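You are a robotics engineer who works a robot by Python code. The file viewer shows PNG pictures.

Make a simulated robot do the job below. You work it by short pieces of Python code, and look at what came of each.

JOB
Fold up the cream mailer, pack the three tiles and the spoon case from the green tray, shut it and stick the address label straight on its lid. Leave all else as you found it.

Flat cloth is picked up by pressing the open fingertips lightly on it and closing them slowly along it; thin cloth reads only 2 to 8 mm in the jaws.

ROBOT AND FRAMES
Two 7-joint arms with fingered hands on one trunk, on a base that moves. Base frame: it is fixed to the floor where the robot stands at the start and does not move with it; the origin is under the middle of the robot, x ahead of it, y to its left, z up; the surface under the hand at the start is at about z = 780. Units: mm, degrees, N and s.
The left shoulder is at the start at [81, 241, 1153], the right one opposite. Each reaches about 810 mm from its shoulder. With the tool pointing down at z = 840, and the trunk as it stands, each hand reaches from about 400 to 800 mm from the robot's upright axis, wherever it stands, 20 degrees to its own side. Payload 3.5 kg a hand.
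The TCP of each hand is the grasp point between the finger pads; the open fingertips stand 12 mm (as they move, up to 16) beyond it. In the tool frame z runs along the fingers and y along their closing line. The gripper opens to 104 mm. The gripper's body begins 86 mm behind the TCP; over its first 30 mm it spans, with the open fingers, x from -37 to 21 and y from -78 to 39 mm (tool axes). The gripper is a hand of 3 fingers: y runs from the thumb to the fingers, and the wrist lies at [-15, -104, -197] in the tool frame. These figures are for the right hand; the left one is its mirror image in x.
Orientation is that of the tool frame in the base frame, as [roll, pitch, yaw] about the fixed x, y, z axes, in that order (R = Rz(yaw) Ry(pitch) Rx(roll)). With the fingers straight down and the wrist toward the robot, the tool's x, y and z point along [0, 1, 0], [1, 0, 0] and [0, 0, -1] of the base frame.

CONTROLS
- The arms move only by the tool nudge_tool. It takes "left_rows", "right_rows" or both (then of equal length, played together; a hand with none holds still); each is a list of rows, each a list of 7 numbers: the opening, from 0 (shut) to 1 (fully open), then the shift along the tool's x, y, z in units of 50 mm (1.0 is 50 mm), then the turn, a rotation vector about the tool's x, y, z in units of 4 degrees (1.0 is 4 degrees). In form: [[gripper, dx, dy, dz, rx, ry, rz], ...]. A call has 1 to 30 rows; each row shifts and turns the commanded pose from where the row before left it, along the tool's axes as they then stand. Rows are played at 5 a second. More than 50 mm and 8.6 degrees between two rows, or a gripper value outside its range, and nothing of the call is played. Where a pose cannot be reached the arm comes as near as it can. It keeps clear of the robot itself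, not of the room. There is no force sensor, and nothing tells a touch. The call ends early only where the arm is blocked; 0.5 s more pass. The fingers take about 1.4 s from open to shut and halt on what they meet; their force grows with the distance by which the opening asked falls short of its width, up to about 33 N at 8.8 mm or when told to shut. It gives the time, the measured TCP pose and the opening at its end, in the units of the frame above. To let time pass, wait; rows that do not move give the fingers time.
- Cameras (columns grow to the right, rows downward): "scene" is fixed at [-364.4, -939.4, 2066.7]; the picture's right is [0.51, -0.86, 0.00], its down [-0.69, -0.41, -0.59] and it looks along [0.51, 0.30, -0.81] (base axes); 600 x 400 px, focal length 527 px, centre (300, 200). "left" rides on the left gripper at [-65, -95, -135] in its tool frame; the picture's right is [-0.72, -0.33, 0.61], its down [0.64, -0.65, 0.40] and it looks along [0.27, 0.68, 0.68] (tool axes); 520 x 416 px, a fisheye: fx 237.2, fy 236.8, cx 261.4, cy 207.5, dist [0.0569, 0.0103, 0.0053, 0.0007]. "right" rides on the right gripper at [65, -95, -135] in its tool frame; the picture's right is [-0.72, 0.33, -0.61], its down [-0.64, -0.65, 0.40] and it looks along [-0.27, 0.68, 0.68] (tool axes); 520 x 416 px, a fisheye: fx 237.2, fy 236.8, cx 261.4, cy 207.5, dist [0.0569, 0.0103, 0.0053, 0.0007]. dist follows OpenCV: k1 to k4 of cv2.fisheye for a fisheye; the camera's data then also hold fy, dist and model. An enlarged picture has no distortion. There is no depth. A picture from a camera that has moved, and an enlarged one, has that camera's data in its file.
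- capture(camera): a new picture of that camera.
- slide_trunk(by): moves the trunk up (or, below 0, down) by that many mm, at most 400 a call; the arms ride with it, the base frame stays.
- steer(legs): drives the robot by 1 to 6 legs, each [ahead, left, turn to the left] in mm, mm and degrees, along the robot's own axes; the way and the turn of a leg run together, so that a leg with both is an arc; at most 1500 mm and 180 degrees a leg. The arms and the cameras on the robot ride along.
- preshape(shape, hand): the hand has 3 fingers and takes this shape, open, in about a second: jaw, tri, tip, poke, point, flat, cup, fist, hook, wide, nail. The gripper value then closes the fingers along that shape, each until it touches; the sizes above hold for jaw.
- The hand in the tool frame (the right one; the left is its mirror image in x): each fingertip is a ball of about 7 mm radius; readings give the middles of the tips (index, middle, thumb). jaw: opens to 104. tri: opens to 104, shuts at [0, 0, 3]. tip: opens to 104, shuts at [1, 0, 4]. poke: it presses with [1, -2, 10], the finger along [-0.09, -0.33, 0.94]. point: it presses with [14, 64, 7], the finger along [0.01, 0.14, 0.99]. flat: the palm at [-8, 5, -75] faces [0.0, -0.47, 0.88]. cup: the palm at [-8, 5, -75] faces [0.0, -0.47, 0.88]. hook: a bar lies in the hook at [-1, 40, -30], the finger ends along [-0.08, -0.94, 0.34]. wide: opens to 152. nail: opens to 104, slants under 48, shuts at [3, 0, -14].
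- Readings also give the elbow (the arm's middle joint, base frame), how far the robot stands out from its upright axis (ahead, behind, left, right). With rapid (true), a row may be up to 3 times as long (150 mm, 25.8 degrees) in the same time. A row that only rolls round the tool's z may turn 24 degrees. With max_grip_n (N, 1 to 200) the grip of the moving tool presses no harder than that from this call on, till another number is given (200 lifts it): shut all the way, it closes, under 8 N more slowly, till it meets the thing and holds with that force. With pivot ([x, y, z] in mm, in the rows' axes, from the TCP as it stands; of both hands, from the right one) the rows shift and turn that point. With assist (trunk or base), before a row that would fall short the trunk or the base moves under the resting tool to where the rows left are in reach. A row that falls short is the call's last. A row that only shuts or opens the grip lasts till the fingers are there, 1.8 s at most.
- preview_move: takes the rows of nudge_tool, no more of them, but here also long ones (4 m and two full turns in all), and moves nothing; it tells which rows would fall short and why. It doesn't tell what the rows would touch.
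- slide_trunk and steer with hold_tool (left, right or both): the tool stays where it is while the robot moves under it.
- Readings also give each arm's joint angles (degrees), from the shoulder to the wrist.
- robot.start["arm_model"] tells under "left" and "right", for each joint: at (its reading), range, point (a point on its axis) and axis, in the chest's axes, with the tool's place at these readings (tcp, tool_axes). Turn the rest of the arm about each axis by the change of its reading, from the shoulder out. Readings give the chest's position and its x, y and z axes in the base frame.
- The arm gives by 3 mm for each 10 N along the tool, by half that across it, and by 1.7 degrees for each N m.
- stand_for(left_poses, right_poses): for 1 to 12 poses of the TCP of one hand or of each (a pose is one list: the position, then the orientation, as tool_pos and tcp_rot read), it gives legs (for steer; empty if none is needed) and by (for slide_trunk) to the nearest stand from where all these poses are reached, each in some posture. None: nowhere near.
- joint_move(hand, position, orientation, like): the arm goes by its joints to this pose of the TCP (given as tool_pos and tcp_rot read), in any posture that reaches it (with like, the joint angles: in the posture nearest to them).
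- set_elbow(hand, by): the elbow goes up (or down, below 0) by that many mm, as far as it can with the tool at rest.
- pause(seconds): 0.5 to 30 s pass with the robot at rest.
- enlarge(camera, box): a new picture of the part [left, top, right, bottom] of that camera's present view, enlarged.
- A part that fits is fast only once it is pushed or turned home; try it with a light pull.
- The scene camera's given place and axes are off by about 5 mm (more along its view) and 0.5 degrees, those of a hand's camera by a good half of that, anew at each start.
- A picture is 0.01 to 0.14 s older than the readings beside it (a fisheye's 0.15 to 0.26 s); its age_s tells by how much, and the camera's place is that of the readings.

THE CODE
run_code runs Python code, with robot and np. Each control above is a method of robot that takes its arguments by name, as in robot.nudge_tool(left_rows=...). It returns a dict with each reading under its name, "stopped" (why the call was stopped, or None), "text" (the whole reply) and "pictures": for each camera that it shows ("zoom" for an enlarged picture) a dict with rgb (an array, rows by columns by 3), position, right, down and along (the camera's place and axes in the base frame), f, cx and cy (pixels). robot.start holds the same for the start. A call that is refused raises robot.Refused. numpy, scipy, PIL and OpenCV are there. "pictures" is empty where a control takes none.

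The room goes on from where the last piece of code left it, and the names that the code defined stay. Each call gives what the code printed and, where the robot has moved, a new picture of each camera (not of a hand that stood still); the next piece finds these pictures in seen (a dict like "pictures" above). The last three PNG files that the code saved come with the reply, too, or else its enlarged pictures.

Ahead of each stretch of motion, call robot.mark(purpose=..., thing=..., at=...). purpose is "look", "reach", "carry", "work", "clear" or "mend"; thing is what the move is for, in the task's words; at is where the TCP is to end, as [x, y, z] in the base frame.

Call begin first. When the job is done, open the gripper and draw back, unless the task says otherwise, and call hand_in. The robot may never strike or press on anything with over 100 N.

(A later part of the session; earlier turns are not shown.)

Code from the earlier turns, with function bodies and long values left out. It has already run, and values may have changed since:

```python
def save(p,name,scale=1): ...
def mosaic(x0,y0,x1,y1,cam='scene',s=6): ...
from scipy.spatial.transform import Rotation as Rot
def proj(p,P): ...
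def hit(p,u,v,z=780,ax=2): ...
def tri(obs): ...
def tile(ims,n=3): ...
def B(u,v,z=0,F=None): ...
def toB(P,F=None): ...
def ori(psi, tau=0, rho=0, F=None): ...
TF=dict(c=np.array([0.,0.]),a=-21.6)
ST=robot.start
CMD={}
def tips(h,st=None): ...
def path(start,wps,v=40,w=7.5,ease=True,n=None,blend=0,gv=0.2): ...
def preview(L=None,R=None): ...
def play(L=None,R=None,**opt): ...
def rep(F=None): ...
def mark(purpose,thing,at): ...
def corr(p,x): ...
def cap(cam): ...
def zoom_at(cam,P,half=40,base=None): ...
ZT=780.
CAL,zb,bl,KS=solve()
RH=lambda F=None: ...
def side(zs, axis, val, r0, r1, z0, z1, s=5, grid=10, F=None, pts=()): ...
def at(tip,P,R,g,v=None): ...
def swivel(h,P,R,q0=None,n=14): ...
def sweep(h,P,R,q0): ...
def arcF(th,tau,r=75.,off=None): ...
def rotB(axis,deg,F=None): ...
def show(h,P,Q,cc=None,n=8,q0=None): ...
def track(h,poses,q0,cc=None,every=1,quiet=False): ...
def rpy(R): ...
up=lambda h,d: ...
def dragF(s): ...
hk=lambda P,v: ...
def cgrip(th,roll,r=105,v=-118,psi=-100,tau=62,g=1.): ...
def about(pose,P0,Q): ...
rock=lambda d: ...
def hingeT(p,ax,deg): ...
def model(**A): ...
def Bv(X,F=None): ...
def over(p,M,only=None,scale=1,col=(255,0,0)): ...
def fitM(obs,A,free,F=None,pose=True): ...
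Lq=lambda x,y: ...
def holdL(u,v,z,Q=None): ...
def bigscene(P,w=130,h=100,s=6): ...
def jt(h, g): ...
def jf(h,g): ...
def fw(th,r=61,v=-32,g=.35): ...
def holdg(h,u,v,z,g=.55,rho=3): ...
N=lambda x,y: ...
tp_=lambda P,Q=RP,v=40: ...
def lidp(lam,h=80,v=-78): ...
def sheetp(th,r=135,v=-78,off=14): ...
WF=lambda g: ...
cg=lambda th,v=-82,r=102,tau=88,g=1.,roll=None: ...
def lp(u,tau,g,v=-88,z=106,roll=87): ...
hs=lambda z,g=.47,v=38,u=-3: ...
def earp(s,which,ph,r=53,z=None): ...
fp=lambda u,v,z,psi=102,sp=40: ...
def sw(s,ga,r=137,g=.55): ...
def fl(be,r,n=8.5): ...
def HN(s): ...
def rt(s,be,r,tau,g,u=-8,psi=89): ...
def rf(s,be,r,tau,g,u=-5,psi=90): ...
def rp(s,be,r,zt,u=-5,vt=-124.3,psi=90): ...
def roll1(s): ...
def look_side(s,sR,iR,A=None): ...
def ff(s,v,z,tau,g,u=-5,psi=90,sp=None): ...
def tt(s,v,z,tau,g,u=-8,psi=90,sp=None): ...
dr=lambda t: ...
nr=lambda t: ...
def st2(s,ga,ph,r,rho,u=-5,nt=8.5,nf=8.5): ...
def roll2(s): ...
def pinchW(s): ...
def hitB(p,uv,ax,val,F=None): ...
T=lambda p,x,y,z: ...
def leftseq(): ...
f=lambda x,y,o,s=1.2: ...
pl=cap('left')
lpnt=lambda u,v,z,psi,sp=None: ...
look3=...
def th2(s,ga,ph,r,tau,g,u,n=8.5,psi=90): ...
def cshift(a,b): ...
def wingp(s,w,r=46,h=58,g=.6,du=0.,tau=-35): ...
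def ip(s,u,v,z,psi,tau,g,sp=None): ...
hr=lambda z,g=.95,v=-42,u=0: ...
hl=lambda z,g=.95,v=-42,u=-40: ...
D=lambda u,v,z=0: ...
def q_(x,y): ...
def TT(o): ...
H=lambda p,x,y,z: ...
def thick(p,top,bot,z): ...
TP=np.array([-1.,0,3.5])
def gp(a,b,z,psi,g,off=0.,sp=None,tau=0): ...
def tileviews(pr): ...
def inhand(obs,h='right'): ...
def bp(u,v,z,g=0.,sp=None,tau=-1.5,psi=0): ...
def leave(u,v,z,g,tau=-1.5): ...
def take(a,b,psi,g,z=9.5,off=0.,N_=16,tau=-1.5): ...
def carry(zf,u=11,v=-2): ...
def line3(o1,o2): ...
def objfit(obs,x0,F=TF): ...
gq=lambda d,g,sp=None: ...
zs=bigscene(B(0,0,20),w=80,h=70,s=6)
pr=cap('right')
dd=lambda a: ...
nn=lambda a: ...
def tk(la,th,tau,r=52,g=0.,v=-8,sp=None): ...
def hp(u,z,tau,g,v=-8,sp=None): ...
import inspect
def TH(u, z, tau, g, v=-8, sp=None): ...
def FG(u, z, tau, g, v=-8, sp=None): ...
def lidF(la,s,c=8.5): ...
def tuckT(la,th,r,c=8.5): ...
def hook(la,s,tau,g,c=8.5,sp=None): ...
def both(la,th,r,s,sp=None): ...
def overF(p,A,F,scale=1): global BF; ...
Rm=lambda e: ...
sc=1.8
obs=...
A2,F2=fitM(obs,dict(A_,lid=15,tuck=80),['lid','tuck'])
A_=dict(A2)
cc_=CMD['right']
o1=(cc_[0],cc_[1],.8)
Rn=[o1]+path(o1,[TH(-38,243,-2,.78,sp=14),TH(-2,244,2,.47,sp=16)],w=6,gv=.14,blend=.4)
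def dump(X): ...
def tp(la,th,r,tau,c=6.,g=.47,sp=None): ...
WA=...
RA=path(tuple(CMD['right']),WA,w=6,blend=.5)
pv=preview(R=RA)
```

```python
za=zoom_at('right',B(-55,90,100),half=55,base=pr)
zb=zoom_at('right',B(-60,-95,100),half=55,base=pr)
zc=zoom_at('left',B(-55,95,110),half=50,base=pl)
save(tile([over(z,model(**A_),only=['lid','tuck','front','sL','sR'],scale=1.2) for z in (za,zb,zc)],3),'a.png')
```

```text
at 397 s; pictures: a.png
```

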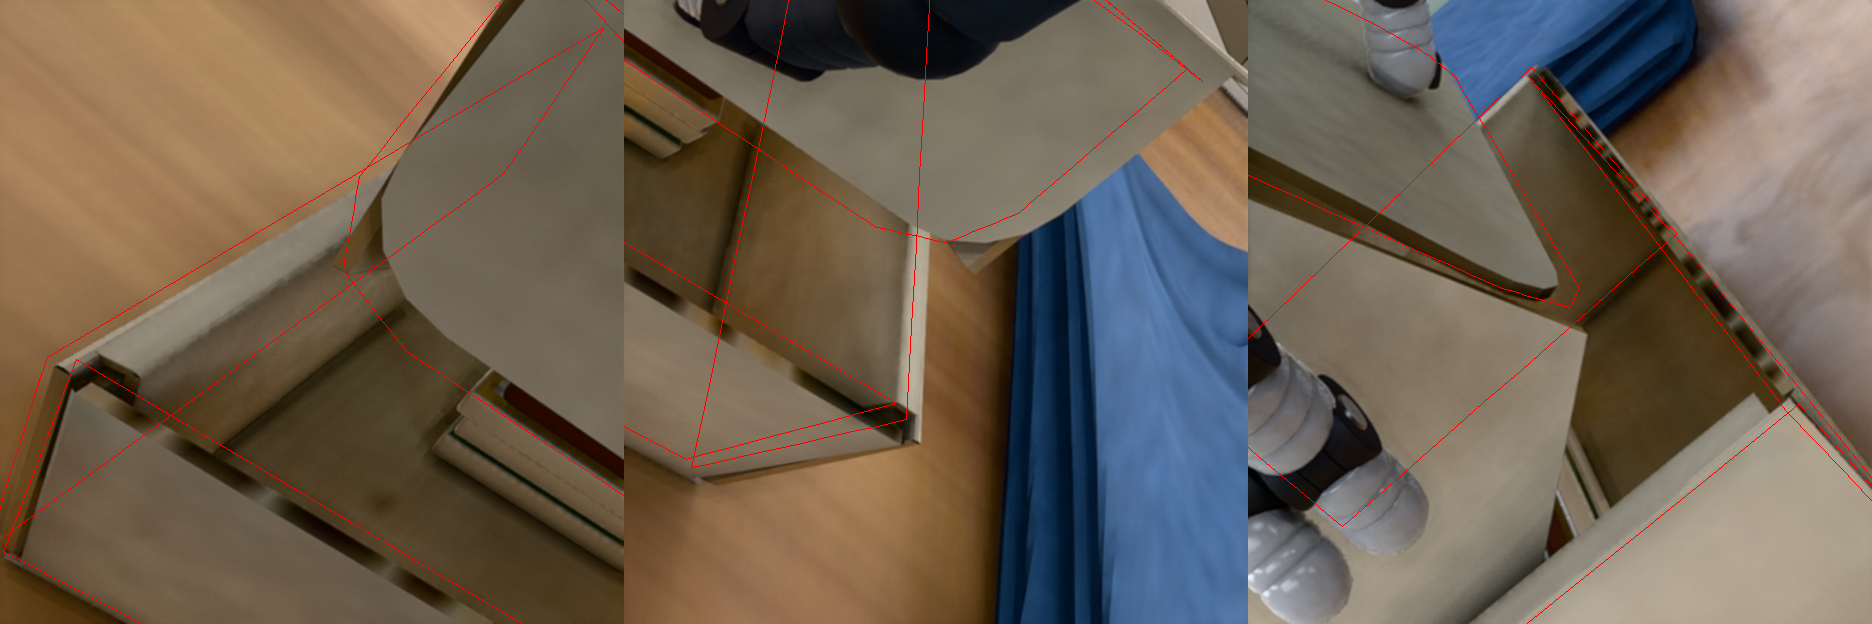

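```python
obs=[(za,'tuck',5,f(385,258,0)),(za,'tuck',4,f(445,335,0)),(za,'sL',1,f(55,369,0)),(za,'sL',0,f(5,556,0)),
 (zb,'sR',1,f(917,443,624)),(zb,'sR',0,f(700,482,624)),(zb,'tuck',0,f(1234,76,624)),(zb,'tuck',3,f(890,212,624)),(zb,'tuck',2,f(990,241,624)),
 (zc,'tuck',5,f(1552,291,1248)),(zc,'sL',1,f(1797,397,1248)),(zc,'wL',6,f(1586,334,1248)),
 (zs,'sR',2,np.array([762,464.])),(zs,'sR',3,np.array([766,553.])),(zs,'lid',2,np.array([213,203.])),(pr,'lid',2,np.array([(1204-936)/1.8,228/1.8]))]
A2,F2=fitM(obs,dict(A_),['lid','tuck','back','wL'])
save(tile([overF(z,A2,F2,1.2) for z in (za,zb,zc)],3),'a.png')
print([toB(t,F2).round(1) for t in tips('right')])
M_=model(**A2);print(M_['lid'].round(1),M_['tuck'].round(1),M_['front'].round(1))
```

```text
pose [-1.3 -3.8] -0.7 {'front': 91, 'back': 92.2, 'lid': 46.2, 'efR': 89, 'ebR': 89, 'sR': 90, 'iR': 180, 'efL': 90, 'ebL': 90, 'wL': 91.6, 'wR': 94, 'sL': 90, 'iL': 180, 'tuck': 113.9} res [0.9 0.4 1.8 0.8 0.6 1.2 0.6 4.3 2.4 3.5 0.7 0.  1.3 2.1 1.6 1.2]
[array([  2.6,   2.4, 150.8]), array([  2.1, -13.7, 150.6]), array([-59.3,  -2.9, 133.6])]
[[  74.2 -105.2   76.5]
 [ -37.3 -105.2  175.4]
 [ -37.3  105.2  175.4]
 [  74.2  105.2   76.5]] [[ -37.3 -100.2  175.4]
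 [ -51.8 -100.2  129.8]
 [ -56.4  -93.7  115.5]
 [ -58.2  -78.5  109.7]
 [ -58.2   78.5  109.7]
 [ -56.4   93.7  115.5]
 [ -51.8  100.2  129.8]
 [ -37.3  100.2  175.4]] [[ -77.  -113.6    2. ]
 [ -75.7 -113.6   76.9]
 [ -75.7  113.6   76.9]
 [ -77.   113.6    2. ]]
at 397 s; pictures: a.png
```

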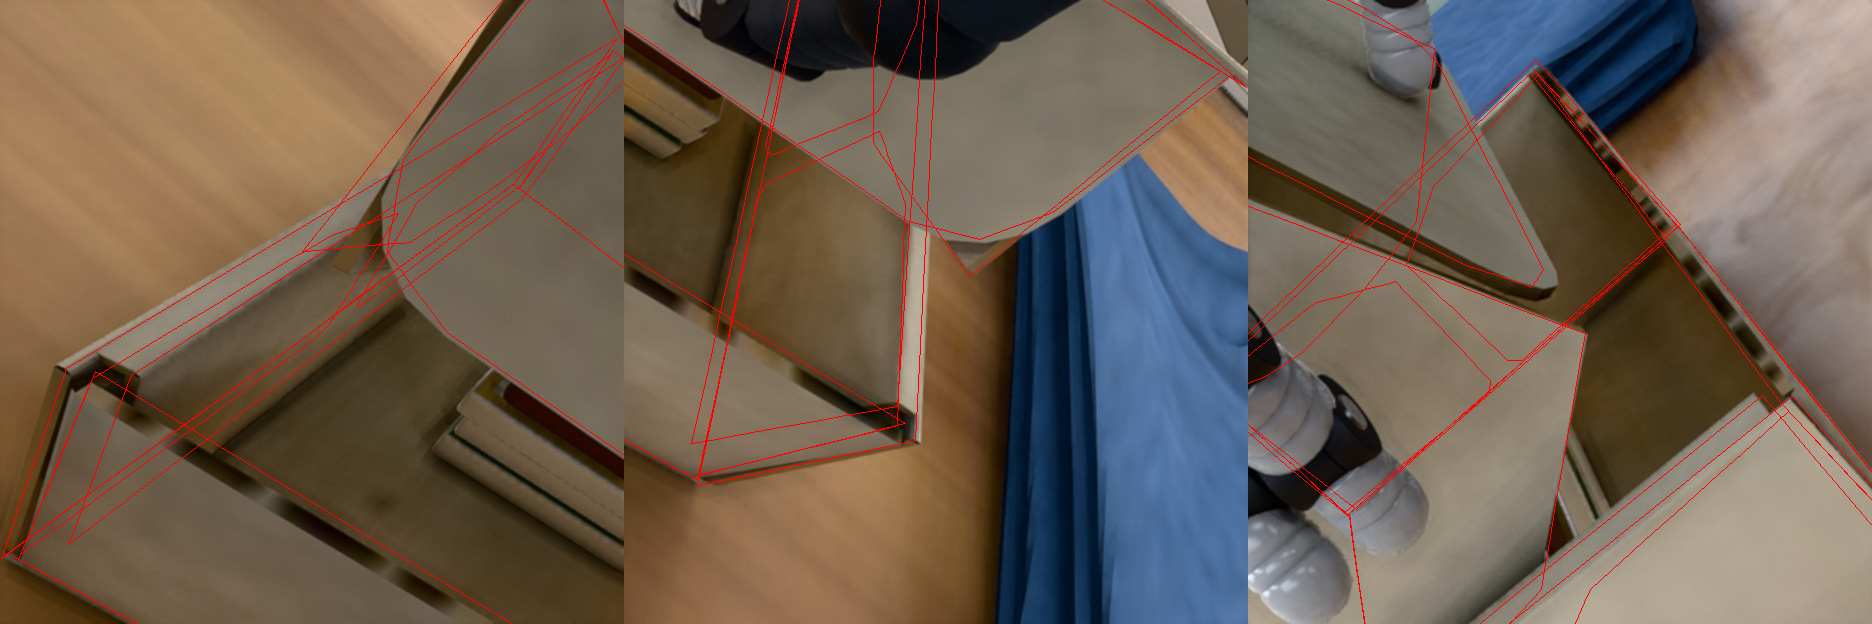

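```python
BF=F2; A_=dict(A2); HG=np.array([74.2,76.5])
def about_hinge(p,deg,sp=None):
    ax=D(0,-1,0); Q=Rot.from_rotvec(np.radians(deg)*ax/np.linalg.norm(ax)).as_matrix(); h=B(HG[0],0,HG[1])
    o=(h+Q@(p[0]-h),Q@p[1],p[2]); return o+(sp,) if sp else o
cc_=tuple(CMD['right'])
RB=path(cc_,[about_hinge(cc_,d_,10) for d_ in (5,10,15,19.5)],w=5)
dump(RB)
pv=preview(R=RB)
if 'every row' in pv['text']:
    mark('work','mailer lid',RB[-1][0])
    r=play(R=RB)
    rep()
    A_.update(lid=65.5,tuck=112)
    look3((0,0,70))
```

```text
[-28.  -4. 140.] 0.47 -18.0 [-58.  -5. 128.] [  3.  -7. 147.]
[-32.  -4. 134.] 0.47 -21.0 [-61.  -5. 120.] [ -1.  -7. 142.]
[-36.  -4. 126.] 0.47 -26.0 [-64.  -5. 109.] [ -6.  -7. 136.]
[-39.  -4. 118.] 0.47 -30.0 [-66.  -5.  99.] [-10.  -7. 130.]
[-42.  -4. 111.] 0.47 -34.0 [-67.  -5.  90.] [-13.  -7. 125.]
[-43.  -4. 107.] 0.47 -35.0 [-67.  -5.  86.] [-15.  -7. 122.]
preview: right hand would fall short: row 5, 6 (row 5: the arm would meet the robot's body; short by 8.0 mm and 4.0 degrees; the last pose is in reach with the trunk moved by 50.0 mm; with assist the robot looks for a place from which the rows are in reach)
right fingertips at the last pose, as now bent (base frame): [[194.0, -361.0, 903.0], [190.0, -378.0, 903.0], [142.0, -355.0, 867.0]]
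at 397 s; pictures: scene
```

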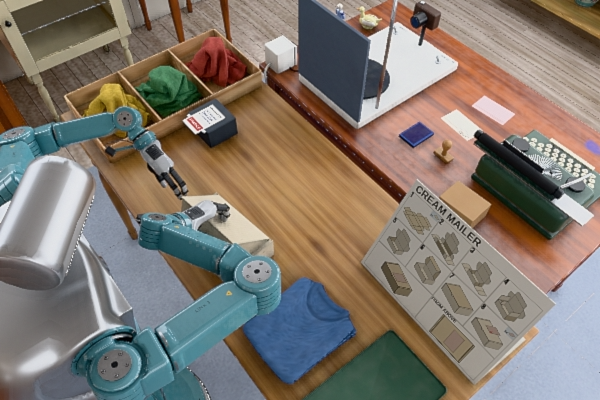

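```python
def lead(deg,tau,g=.47,sp=None,ds=0):
    p=about_hinge(cc_,deg); Fp=p[0]+p[1]@jf('right',.47)
    la=48.4+deg; Fp=Fp-ds*D(dd(la)[0],0,dd(la)[1])
    return at(jf('right',g),Fp,ori(0,tau),g,sp)
RB=path(cc_,[lead(5,-21,sp=10),lead(10,-25.5,sp=10),lead(15,-28,sp=10),lead(20,-28,sp=10)],w=5)
dump(RB)
pv=preview(R=RB)
if 'every row' in pv['text']:
    mark('work','mailer lid',RB[-1][0])
    r=play(R=RB)
    rep()
    A_.update(lid=66,tuck=105)
    look3((0,0,70))
```

```text
[-28.  -4. 141.] 0.47 -18.0 [-58.  -5. 128.] [  3.  -7. 147.]
[-32.  -4. 135.] 0.47 -21.0 [-61.  -4. 120.] [ -1.  -7. 142.]
[-36.  -4. 127.] 0.47 -25.0 [-64.  -4. 111.] [ -5.  -7. 137.]
[-40.  -4. 119.] 0.47 -27.0 [-67.  -4. 102.] [-10.  -7. 130.]
[-43.  -4. 113.] 0.47 -28.0 [-70.  -4.  95.] [-13.  -7. 124.]
[-45.  -4. 110.] 0.47 -28.0 [-72.  -4.  92.] [-15.  -7. 121.]
preview: right hand would fall short: row 5 (row 5: the arm would meet the robot's body; short by 5.0 mm and 0.0 degrees; the last pose is in reach with the trunk moved by 50.0 mm; with assist the robot looks for a place from which the rows are in reach)
right fingertips at the last pose, as now bent (base frame): [[194.0, -361.0, 902.0], [189.0, -377.0, 902.0], [138.0, -353.0, 873.0]]
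at 397 s; pictures: scene
```

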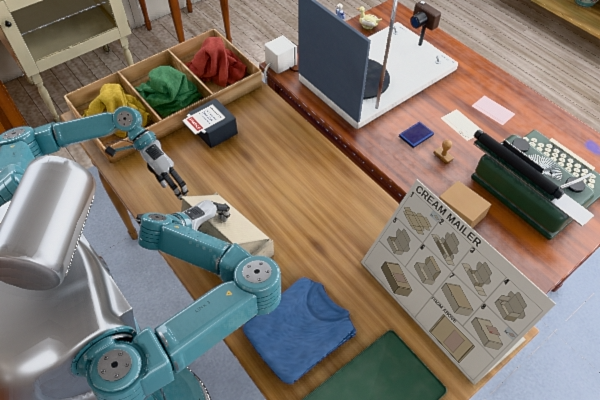

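```python
RB=path(cc_,[lead(5,-20,sp=10,ds=.5),lead(10,-23.5,sp=10,ds=1.5),lead(15,-24.5,sp=10,ds=3.5),lead(20,-22,sp=10,ds=5)],w=5)
dump(RB)
pv=preview(R=RB)
if 'every row' in pv['text']:
    mark('work','mailer lid',RB[-1][0])
    r=play(R=RB)
    rep()
    A_.update(lid=66,tuck=104)
    look3((0,0,70))
```

```text
[-28.  -4. 141.] 0.47 -17.0 [-58.  -5. 128.] [  3.  -7. 147.]
[-31.  -4. 135.] 0.47 -20.0 [-60.  -4. 121.] [ -0.  -7. 142.]
[-34.  -4. 128.] 0.47 -23.0 [-63.  -4. 113.] [ -4.  -7. 137.]
[-37.  -4. 120.] 0.47 -24.0 [-65.  -4. 104.] [ -7.  -7. 130.]
[-40.  -4. 114.] 0.47 -23.0 [-68.  -4.  99.] [ -9.  -7. 123.]
[-41.  -4. 111.] 0.47 -22.0 [-70.  -4.  96.] [-11.  -7. 119.]
preview: every row is in reach
right fingertips at the last pose, as now bent (base frame): [[198.0, -362.0, 900.0], [194.0, -379.0, 900.0], [140.0, -353.0, 878.0]]
left tcpB [-20.1 187.7 116.9] err [-0.1 -0.   1.6] 0.1deg w 72.8 q [30, 66, -23, 107, 116, -66, -65]
   tips [[-25.5, 143.8, 126.6], [-8.8, 146.0, 125.9], [-20.9, 229.1, 100.1]] tool [[-6.6, 44.6, 4.2], [10.2, 42.7, 4.4], [0.2, -44.6, 3.2]]
right tcpB [-43.   -4.2 113.7] err [-1.8 -0.1  2.7] 0.6deg w 51.2 q [89, 1, -107, 120, 18, -106, 111]
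   tips [[-11.8, 2.5, 123.3], [-11.1, -14.8, 122.3], [-73.3, -3.8, 98.5]] tool [[6.7, 32.5, 3.1], [-10.6, 32.8, 4.3], [0.4, -33.8, 2.4]]
at 398 s; pictures: scene, right, a.png, b.png
```

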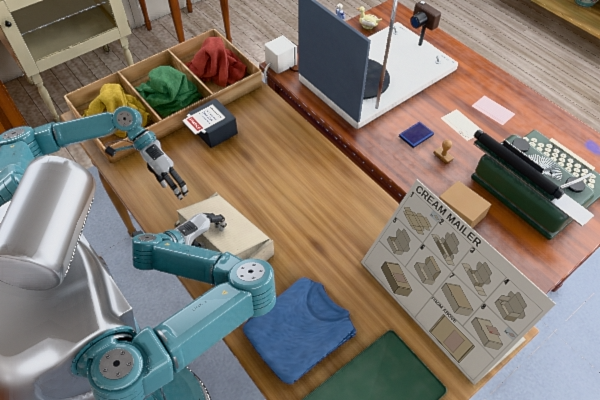

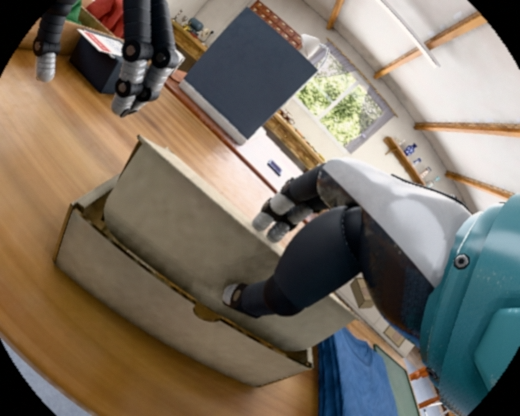

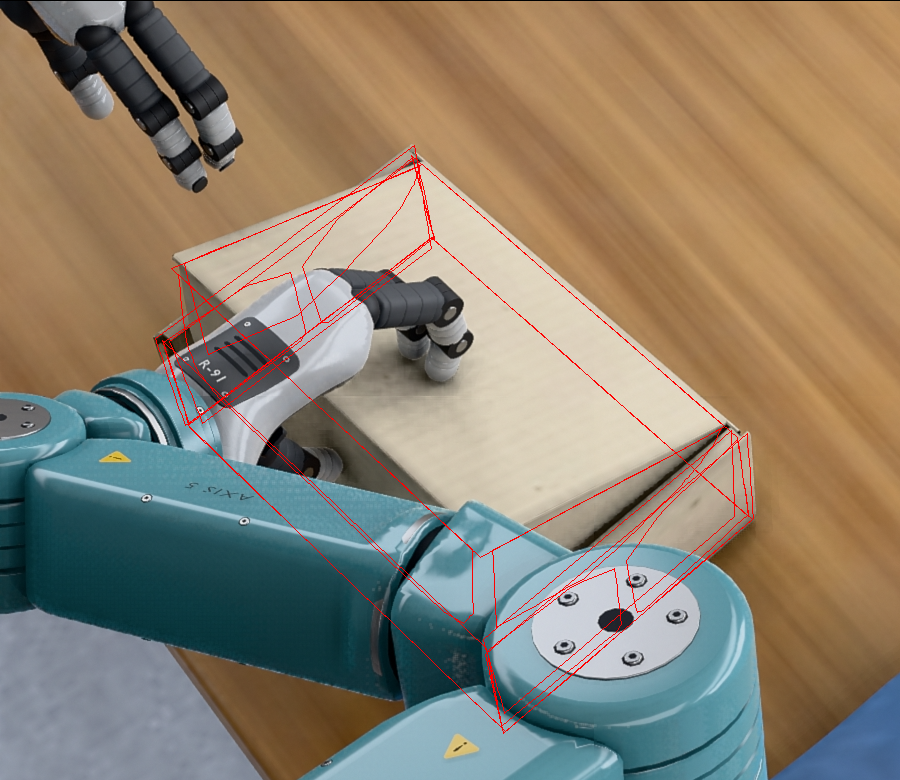

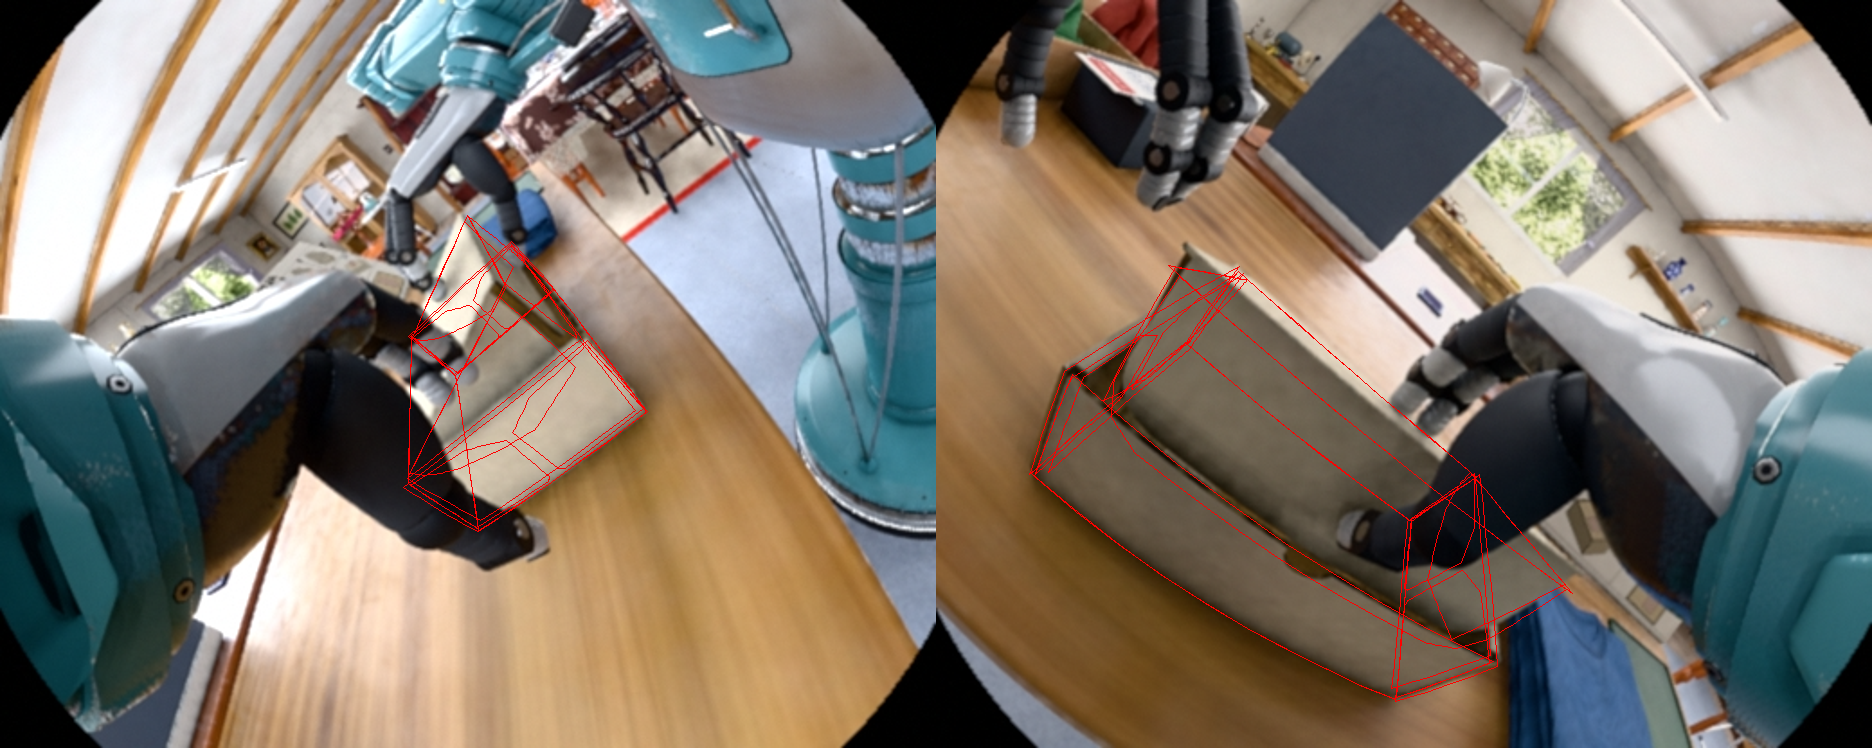

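```python
WC=[lead(24,-20,sp=8,ds=6),lead(28,-12,g=.5,sp=8,ds=7),lead(34,-5,g=.54,sp=10,ds=8),lead(41.6,-2,g=.54,sp=9,ds=8)]
last=WC[-1]; WC.append((last[0]+D(0,0,-3),last[1],last[2],4))
RC=path(tuple(CMD['right']),WC,w=6)
dump(RC)
pv=preview(R=RC)
if 'every row' in pv['text']:
    mark('work','mailer lid',RC[-1][0])
    r=play(R=RC)
    rep()
    A_.update(lid=88,tuck=90)
    look3((0,0,60))
```

```text
[-42.  -4. 108.] 0.47 -21.0 [-71.  -4.  94.] [-12.  -7. 116.]
[-45.  -4. 105.] 0.48 -17.0 [-75.  -4.  92.] [-13.  -7. 111.]
[-47.  -4. 103.] 0.5 -12.0 [-80.  -4.  93.] [-14.  -7. 106.]
[-50.  -4.  99.] 0.53 -6.0 [-85.  -4.  92.] [-15.  -7.  99.]
[-52.  -4.  91.] 0.54 -3.0 [-87.  -4.  87.] [-17.  -7.  89.]
[-53.  -4.  86.] 0.54 -2.0 [-88.  -4.  82.] [-17.  -7.  84.]
[-53.  -4.  85.] 0.54 -2.0 [-88.  -4.  80.] [-17.  -7.  82.]
preview: every row is in reach
right fingertips at the last pose, as now bent (base frame): [[189.0, -360.0, 864.0], [186.0, -377.0, 863.0], [124.0, -349.0, 862.0]]
left tcpB [-19.9 187.7 116.8] err [0.1 0.  1.5] 0.1deg w 72.8 q [30, 66, -23, 107, 116, -66, -65]
   tips [[-25.3, 143.8, 126.5], [-8.6, 146.0, 125.8], [-20.7, 229.2, 100.0]] tool [[-6.6, 44.6, 4.2], [10.2, 42.7, 4.4], [0.2, -44.6, 3.2]]
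right tcpB [-53.8  -4.1  85.5] err [-1.2  0.   0.9] 0.0deg w 57.2 q [87, 4, -98, 114, 37, -96, 102]
   tips [[-19.6, 2.2, 82.1], [-16.3, -14.8, 83.4], [-89.2, -4.0, 81.3]] tool [[6.3, 34.0, 4.6], [-10.7, 37.4, 3.4], [0.1, -35.5, 3.0]]
at 400 s; pictures: scene, right, a.png, b.png
```

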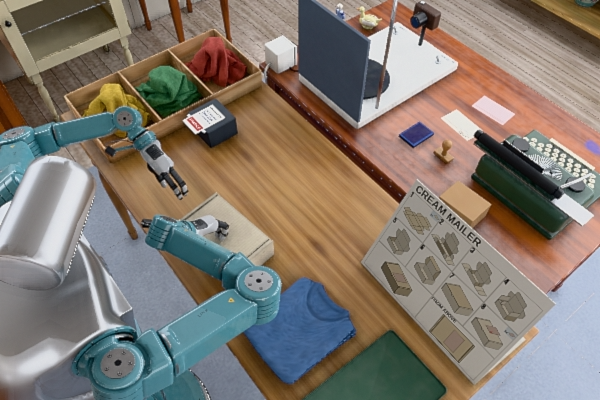

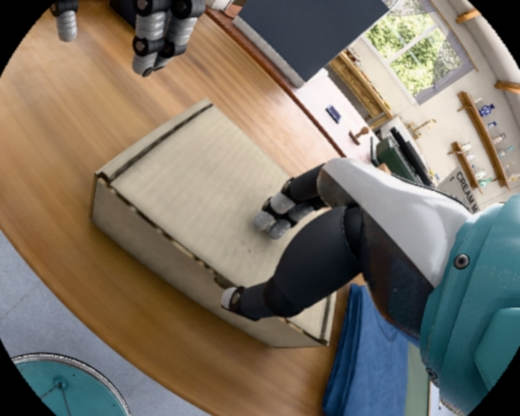

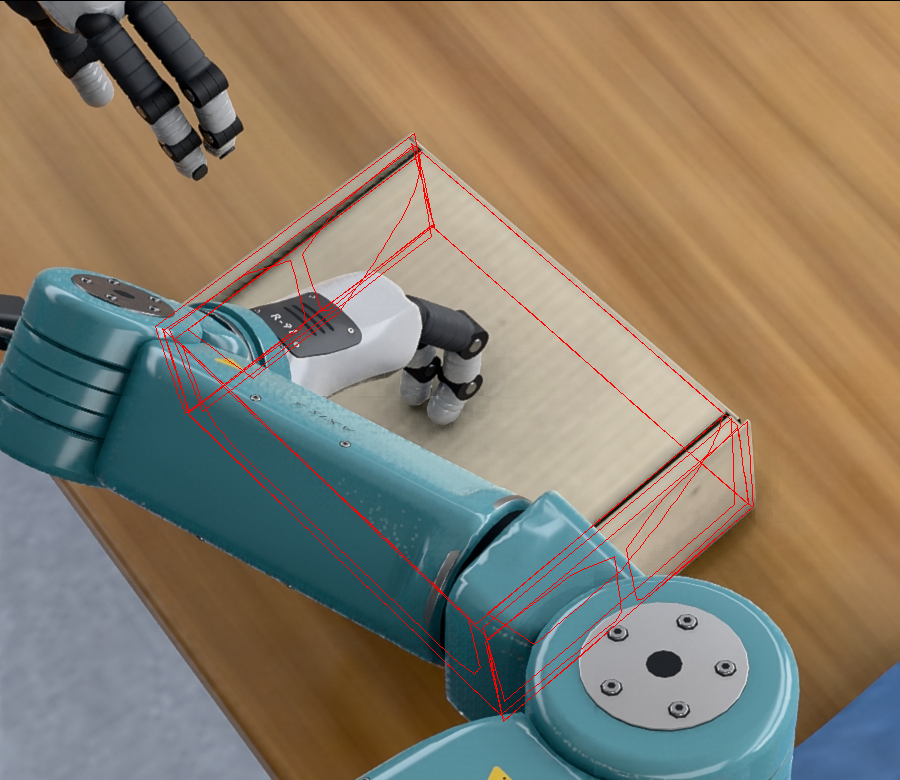

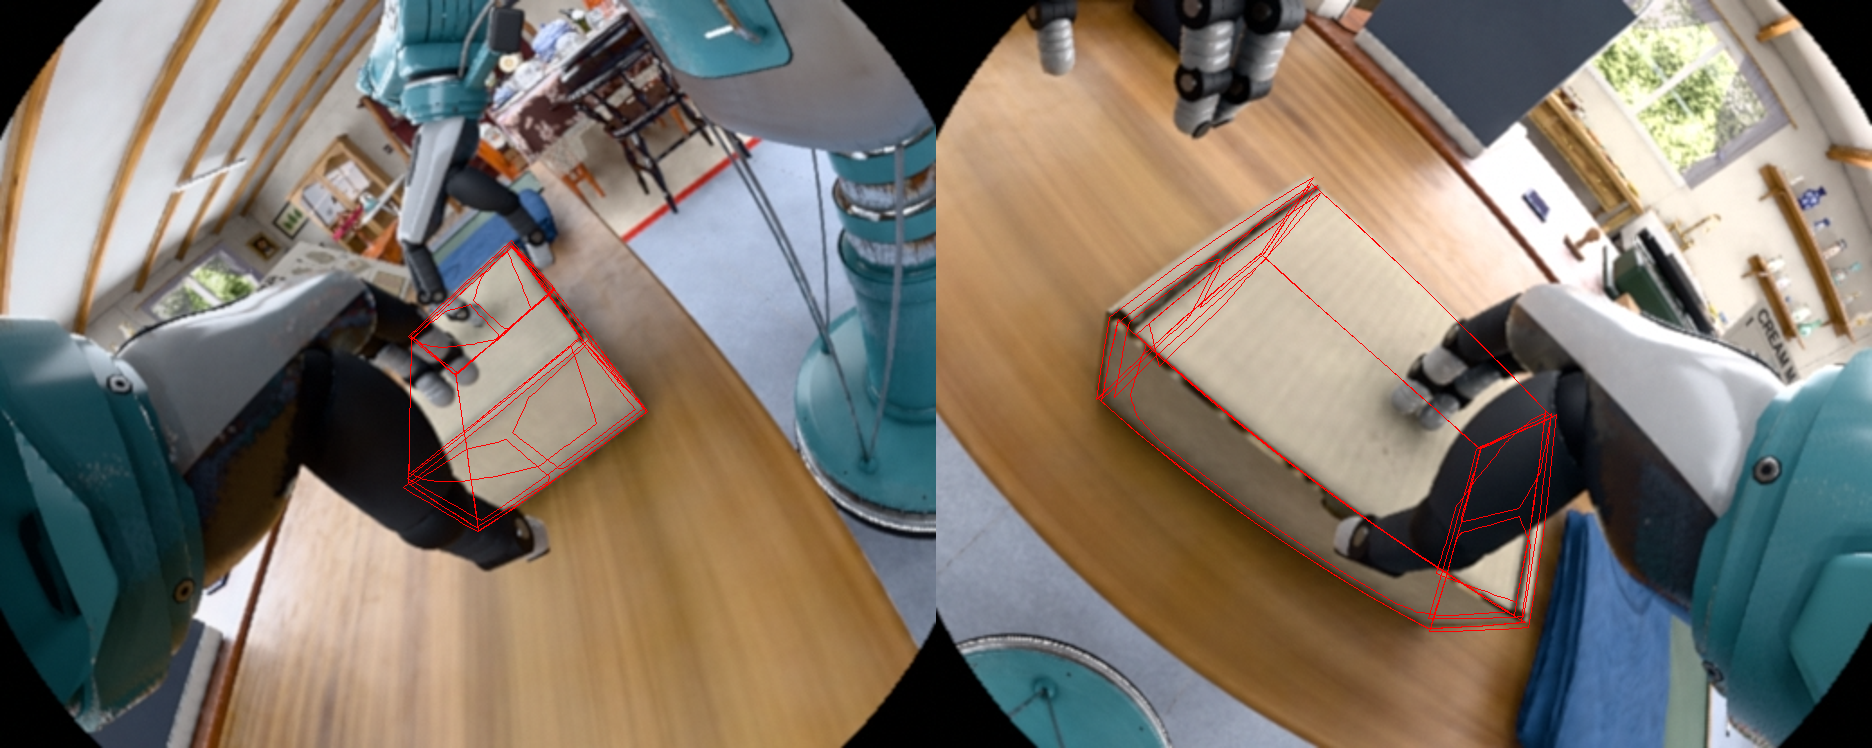

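```python
za=zoom_at('right',B(-72,100,75),half=30,base=pr)
zb=zoom_at('right',B(-72,-100,75),half=30,base=pr)
zc=zoom_at('left',B(-72,100,75),half=30,base=pl)
save(tile([np.asarray(z['rgb']) for z in (za,zb,zc)],3),'a.png')
zl=bigscene(B(530,150,75,TF),w=66,h=60,s=12)
save(np.asarray(zl['rgb']),'b.png')
zk=corr(mosaic(420,290,500,375,s=10),CAL[0])
save(np.asarray(zk['rgb']),'c.png')
```

```text
at 400 s; pictures: a.png, b.png, c.png
```

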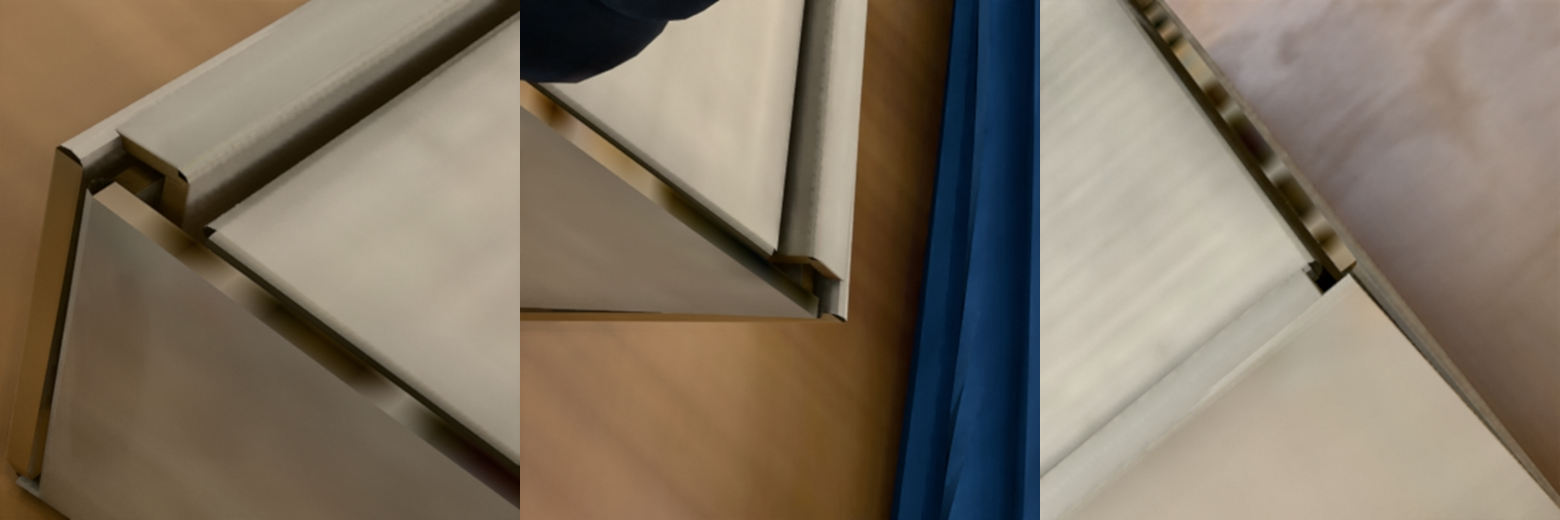

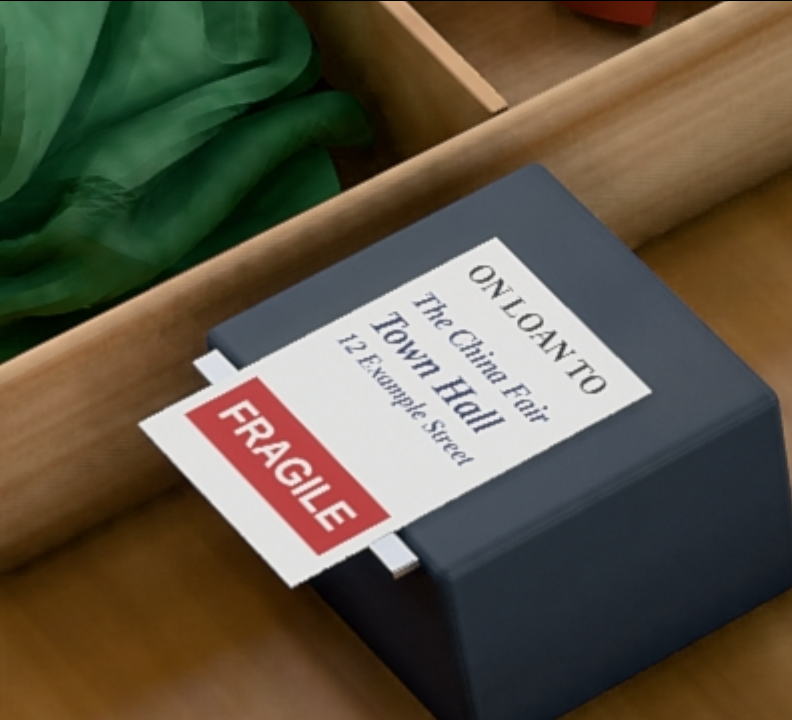

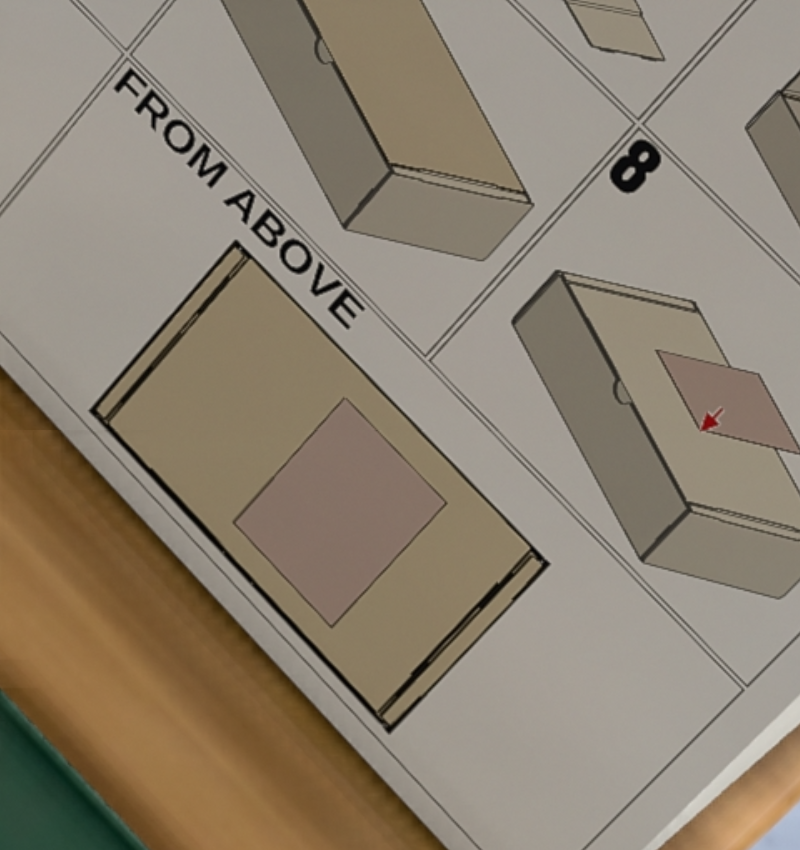

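```python
import cv2
Hc=cv2.getPerspectiveTransform(np.float32([(236,241),(548,563),(388,731),(90,411)]),np.float32([(78.5,117.3),(78.5,-117.3),(-78.5,-117.3),(-78.5,117.3)]))
lc=cv2.perspectiveTransform(np.float32([[(345,398),(447,503),(331,627),(234,522)]]),Hc)[0]
print(lc.round(1),lc.mean(0))
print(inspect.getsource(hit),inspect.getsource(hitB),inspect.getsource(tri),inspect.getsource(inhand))
LP=[(497,237),(652,392),(292,589),(137,424)]
for z in (70,75,80):
    X=np.array([toB(hit(zl,uv,ZT+z),TF) for uv in LP]);print(z,X.round(1).tolist(),[np.linalg.norm(X[i]-X[(i+1)%4]).round(1) for i in range(4)])
print(toB(np.r_[BF['c'],ZT],TF),BF['a']-TF['a'])
```

```text
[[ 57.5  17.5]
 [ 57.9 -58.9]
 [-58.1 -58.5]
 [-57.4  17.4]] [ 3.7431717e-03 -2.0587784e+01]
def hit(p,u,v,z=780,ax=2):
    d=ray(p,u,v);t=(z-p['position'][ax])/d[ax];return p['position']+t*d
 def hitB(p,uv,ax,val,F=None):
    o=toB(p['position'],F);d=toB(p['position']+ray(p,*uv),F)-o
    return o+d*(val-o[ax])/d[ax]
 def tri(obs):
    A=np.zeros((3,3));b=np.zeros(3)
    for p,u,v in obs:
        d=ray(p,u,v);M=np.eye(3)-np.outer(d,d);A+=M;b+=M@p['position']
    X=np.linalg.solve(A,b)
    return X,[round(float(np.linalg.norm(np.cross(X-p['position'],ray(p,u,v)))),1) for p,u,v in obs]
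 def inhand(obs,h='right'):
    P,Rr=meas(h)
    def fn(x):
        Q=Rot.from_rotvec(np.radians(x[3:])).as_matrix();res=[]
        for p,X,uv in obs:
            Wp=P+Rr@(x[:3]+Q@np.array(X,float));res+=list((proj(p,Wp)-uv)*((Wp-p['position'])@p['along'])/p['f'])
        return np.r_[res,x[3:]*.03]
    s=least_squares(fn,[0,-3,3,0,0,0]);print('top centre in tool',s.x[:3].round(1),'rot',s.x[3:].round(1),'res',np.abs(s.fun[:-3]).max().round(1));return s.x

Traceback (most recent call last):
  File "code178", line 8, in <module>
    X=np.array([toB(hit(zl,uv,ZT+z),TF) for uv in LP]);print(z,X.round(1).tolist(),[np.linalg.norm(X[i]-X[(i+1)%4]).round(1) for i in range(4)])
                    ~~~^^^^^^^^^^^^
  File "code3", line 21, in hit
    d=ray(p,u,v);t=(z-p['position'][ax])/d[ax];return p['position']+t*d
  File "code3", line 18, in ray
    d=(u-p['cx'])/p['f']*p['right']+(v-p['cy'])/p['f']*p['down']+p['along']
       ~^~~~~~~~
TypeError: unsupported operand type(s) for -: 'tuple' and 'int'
at 400 s; pictures: none, as the robot has not moved
```

```python
for z in (65,70,75,80):
    X=np.array([hitB(zl,uv,2,z,TF) for uv in LP]);print(z,X.round(1).tolist(),[float(np.linalg.norm(X[i]-X[(i+1)%4]).round(1)) for i in range(4)])
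print(toB(np.r_[BF['c'],ZT],TF),BF['a']-TF['a'])
# dispenser height from its near-right vertical edge
zd=bigscene(B(520,100,40,TF),w=66,h=66,s=12); save(np.asarray(zd['rgb']),'a.png')
for h,p in (('left',pl),('right',pr)): print(h,proj(p,B(480,150,75,TF)),proj(p,B(580,150,75,TF)))
```

```text
65 [[581.9, 186.5, 65.0], [582.7, 109.8, 65.0], [467.3, 107.6, 65.0], [466.2, 185.5, 65.0]] [76.7, 115.4, 78.0, 115.7]
70 [[579.6, 181.7, 70.0], [580.4, 105.3, 70.0], [465.5, 103.0, 70.0], [464.4, 180.7, 70.0]] [76.4, 114.9, 77.7, 115.2]
75 [[577.3, 176.8, 75.0], [578.1, 100.7, 75.0], [463.6, 98.5, 75.0], [462.5, 175.9, 75.0]] [76.1, 114.4, 77.3, 114.8]
80 [[575.0, 172.0, 80.0], [575.8, 96.2, 80.0], [461.8, 94.0, 80.0], [460.7, 171.1, 80.0]] [75.8, 114.0, 77.0, 114.3]
[ 329.28718551 -264.39975812    0.        ] 7.402400122199497
left [143.19766026 543.41990228] [108.36944111 511.48562289]
right [127.69297638 -21.96974202] [168.94706217 -14.6267945 ]
at 400 s; pictures: a.png
```

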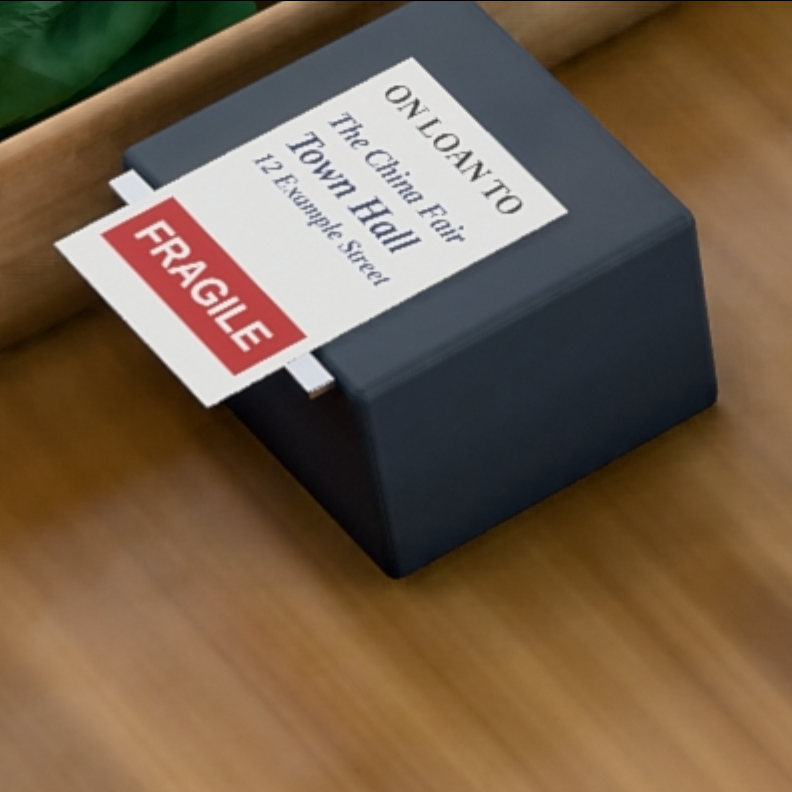

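```python
for bot,top in (((395,578),(366,392)),((718,400),(693,215))):
    b_=hitB(zd,bot,2,0,TF); t1=hitB(zd,top,0,b_[0],TF); t2=hitB(zd,top,1,b_[1],TF); print(b_.round(1),t1.round(1),t2.round(1))
print('bar',[hitB(zd,uv,2,74,TF).round(1) for uv in ((310,396),(334,380),(109,182),(133,169))])
def pose6(p): return [float(x) for x in np.r_[p[0],Rot.from_matrix(p[1]).as_euler('xyz',degrees=True)]]
TPl=np.array([1.,0,3.5])
for tau in (-40,-50,-58,-66):
    pk=at(TPl,B(474,138,75,TF),ori(1,tau,0,TF),0)
    pc=at(TPl,B(-47,-20.5,105),ori(0,tau),0)
    s1=robot.stand_for(left_poses=[pose6(pk)]);s2=robot.stand_for(left_poses=[pose6(pc)]);s3=robot.stand_for(left_poses=[pose6(pk),pose6(pc)])
    print(tau,[ (s and s.get('text',s))[:160] for s in (s1,s2,s3)])
print({k:v for k,v in ST.items() if k not in('pictures','text')})
```

```text
[498.4  80.8   0. ] [498.4  75.4  78.1] [500.8  80.8  72. ]
[605.2  81.3   0. ] [605.2  81.3  72.5] [605.2  81.3  72.4]
bar [array([487.6,  86.9,  74. ]), array([495.7,  87.9,  74. ]), array([486.8, 187.7,  74. ]), array([494.5, 188. ,  74. ])]
-40 ['legs: []\nby: 0.0', 'legs: []\nby: 100.0', 'legs: [[-75.0, 0.0, 0.0]]\nby: -200.0']
-50 ['legs: []\nby: 0.0', 'legs: []\nby: 100.0', 'legs: [[-75.0, 75.0, 0.0], [0.0, 0.0, -15.0]]\nby: 0.0']
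-58 ['legs: []\nby: -100.0', 'legs: []\nby: 100.0', 'legs: [[0.0, 150.0, 0.0]]\nby: 0.0']
-66 ['legs: []\nby: -100.0', 'legs: []\nby: 0.0', 'legs: [[0.0, 75.0, 0.0]]\nby: 0.0']
{'stopped': None, 't': 400.2, 'left_tool_pos': [235.6, -180.2, 896.8], 'left_tcp_rot': [162.1, -0.1, -12.7], 'left_width': 72.8, 'left_shape': 'jaw', 'left_fingertips': [[-6.6, 44.6, 4.2], [10.2, 42.7, 4.4], [0.2, -44.6, 3.2]], 'left_joint angles': [29.6, 66.4, -22.8, 107.3, 116.4, -66.5, -64.9], 'left_elbow': [70.0, 154.5, 1035.9], 'right_tool_pos': [155.7, -357.8, 865.5], 'right_tcp_rot': [178.0, 0.0, 75.8], 'right_width': 57.2, 'right_shape': 'jaw', 'right_fingertips': [[6.3, 34.0, 4.6], [-10.7, 37.4, 3.4], [0.1, -35.5, 3.0]], 'right_joint angles': [87.3, 4.2, -98.1, 113.5, 36.8, -96.1, 102.5], 'right_elbow': [14.9, -626.0, 1081.6], "right joints allow a turn about the tool's z of": [80.0, -80.0], 'trunk travel left (down, up)': [-249.0, 505.0], 'robot x, y, heading': [-249.5, -272.0, -21.1], 'stands out': [482.0, 240.0, 586.0, 302.0], 'chest position': [-194.5, -289.7, 1155.7], 'chest axes': [[0.9187, -0.3557, -0.1716], [0.3611, 0.9325, 0.0], [0.1601, -0.062, 0.9852]]}
at 400 s; pictures: scene
```

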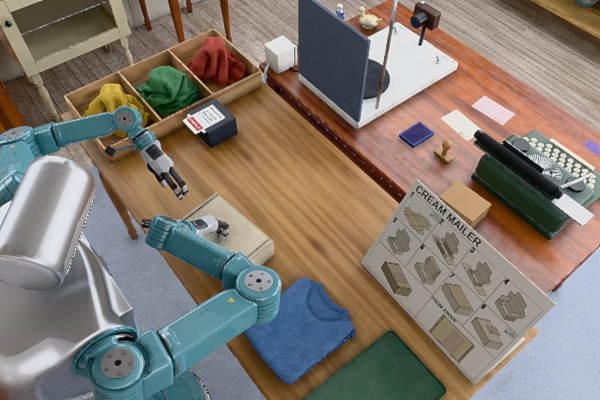

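```python
def lp(a,b,z,psi,tau,g,sp=None): return at(TPl,B(a,b,z,TF),ori(psi,tau,0,TF),g,sp)
def lb(u,v,z,psi,tau,g,sp=None): return at(TPl,B(u,v,z),ori(psi,tau),g,sp)
def rp(u,v,z,psi,tau,g,sp=None): return at(TP,B(u,v,z),ori(psi,tau),g,sp)
print(toB(CMD['left'][0],TF),Rot.from_matrix(ori(0,0,0,TF).T@CMD['left'][1]).as_rotvec(degrees=True))
for dl,tau,tau2 in ((0,-58,-58),(0,-58,-45),(0,-50,-35),(0,-66,-66),(8,-58,-58),(8,-50,-50)):
    WL=[lp(350,30,150,-40,-35,.4),lp(420,125,100,dl-5,tau+5,.3),lp(474,138.5,74,dl+.6,tau,.3),lp(440,130,150,dl,tau,0),lb(-30,-20,170,dl,tau2,0),lb(-47,-20.5,105,dl,tau2,0)]
    Lp=path(tuple(CMD['left']),WL,v=45,w=8)
    Rq=path(tuple(CMD['right']),[rp(-45,-10,130,10,-2,.4),rp(20,-150,170,70,-5,.3)])
    print(dl,tau,tau2,len(Lp)); pv=preview(L=Lp,R=Rq)
```

```text
[285.3309836  -80.86119809 115.2644806 ] [-14.87666345 -12.73910881  80.43156754]
0 -58 -58 27
preview: left hand would fall short: row 24, 25 (row 24: the arm would meet the robot's body; short by 6.0 mm and 0.0 degrees; the last pose is in reach with the trunk moved by 50.0 mm; with assist the robot looks for a place from which the rows are in reach)
left fingertips at the last pose, as now bent (base frame): [[179.0, -387.0, 923.0], [183.0, -370.0, 922.0], [134.0, -369.0, 848.0]]
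right fingertips at the last pose, as now bent (base frame): [[204.0, -485.0, 954.0], [220.0, -492.0, 954.0], [169.0, -546.0, 949.0]]
0 -58 -45 27
preview: left hand would fall short: row 24, 25, 26, 27 (row 24: the arm would meet the robot's body; short by 4.0 mm and 0.0 degrees; the last pose is in reach with the trunk moved by 50.0 mm; with assist the robot looks for a place from which the rows are in reach)
left fingertips at the last pose, as now bent (base frame): [[187.0, -389.0, 917.0], [190.0, -372.0, 916.0], [126.0, -367.0, 855.0]]
right fingertips at the last pose, as now bent (base frame): [[204.0, -485.0, 954.0], [220.0, -492.0, 954.0], [169.0, -546.0, 949.0]]
0 -50 -35 27
preview: left hand would fall short: row 25, 26, 27 (row 25: the arm would meet the robot's body; short by 17.0 mm and 1.0 degrees; the last pose is in reach with the trunk moved by 50.0 mm; with assist the robot looks for a place from which the rows are in reach)
left fingertips at the last pose, as now bent (base frame): [[191.0, -390.0, 911.0], [195.0, -373.0, 911.0], [121.0, -366.0, 861.0]]
right fingertips at the last pose, as now bent (base frame): [[204.0, -485.0, 954.0], [220.0, -492.0, 954.0], [169.0, -546.0, 949.0]]
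0 -66 -66 27
preview: left hand would fall short: row 25 (row 25: the arm would meet the robot's body; short by 25.0 mm and 0.0 degrees; another posture of the arm reaches the last pose; with assist the robot looks for a place from which the rows are in reach)
left fingertips at the last pose, as now bent (base frame): [[174.0, -386.0, 926.0], [178.0, -369.0, 925.0], [139.0, -371.0, 845.0]]
right fingertips at the last pose, as now bent (base frame): [[204.0, -485.0, 954.0], [220.0, -492.0, 954.0], [169.0, -546.0, 949.0]]
8 -58 -58 28
preview: left hand would fall short: row 25, 26 (row 25: the arm would meet the robot's body; short by 17.0 mm and 0.0 degrees; the last pose is in reach with the trunk moved by 50.0 mm; with assist the robot looks for a place from which the rows are in reach)
left fingertips at the last pose, as now bent (base frame): [[180.0, -383.0, 923.0], [181.0, -367.0, 922.0], [133.0, -372.0, 848.0]]
right fingertips at the last pose, as now bent (base frame): [[204.0, -485.0, 954.0], [220.0, -492.0, 954.0], [169.0, -546.0, 949.0]]
8 -50 -50 28
preview: left hand would fall short: row 25, 26, 27, 28 (row 25: the arm would meet the robot's body; short by 17.0 mm and 0.0 degrees; the last pose is in reach with the trunk moved by 50.0 mm; with assist the robot looks for a place from which the rows are in reach)
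left fingertips at the last pose, as now bent (base frame): [[186.0, -384.0, 919.0], [187.0, -367.0, 919.0], [129.0, -372.0, 852.0]]
right fingertips at the last pose, as now bent (base frame): [[204.0, -485.0, 954.0], [220.0, -492.0, 954.0], [169.0, -546.0, 949.0]]
at 400 s; pictures: scene
```

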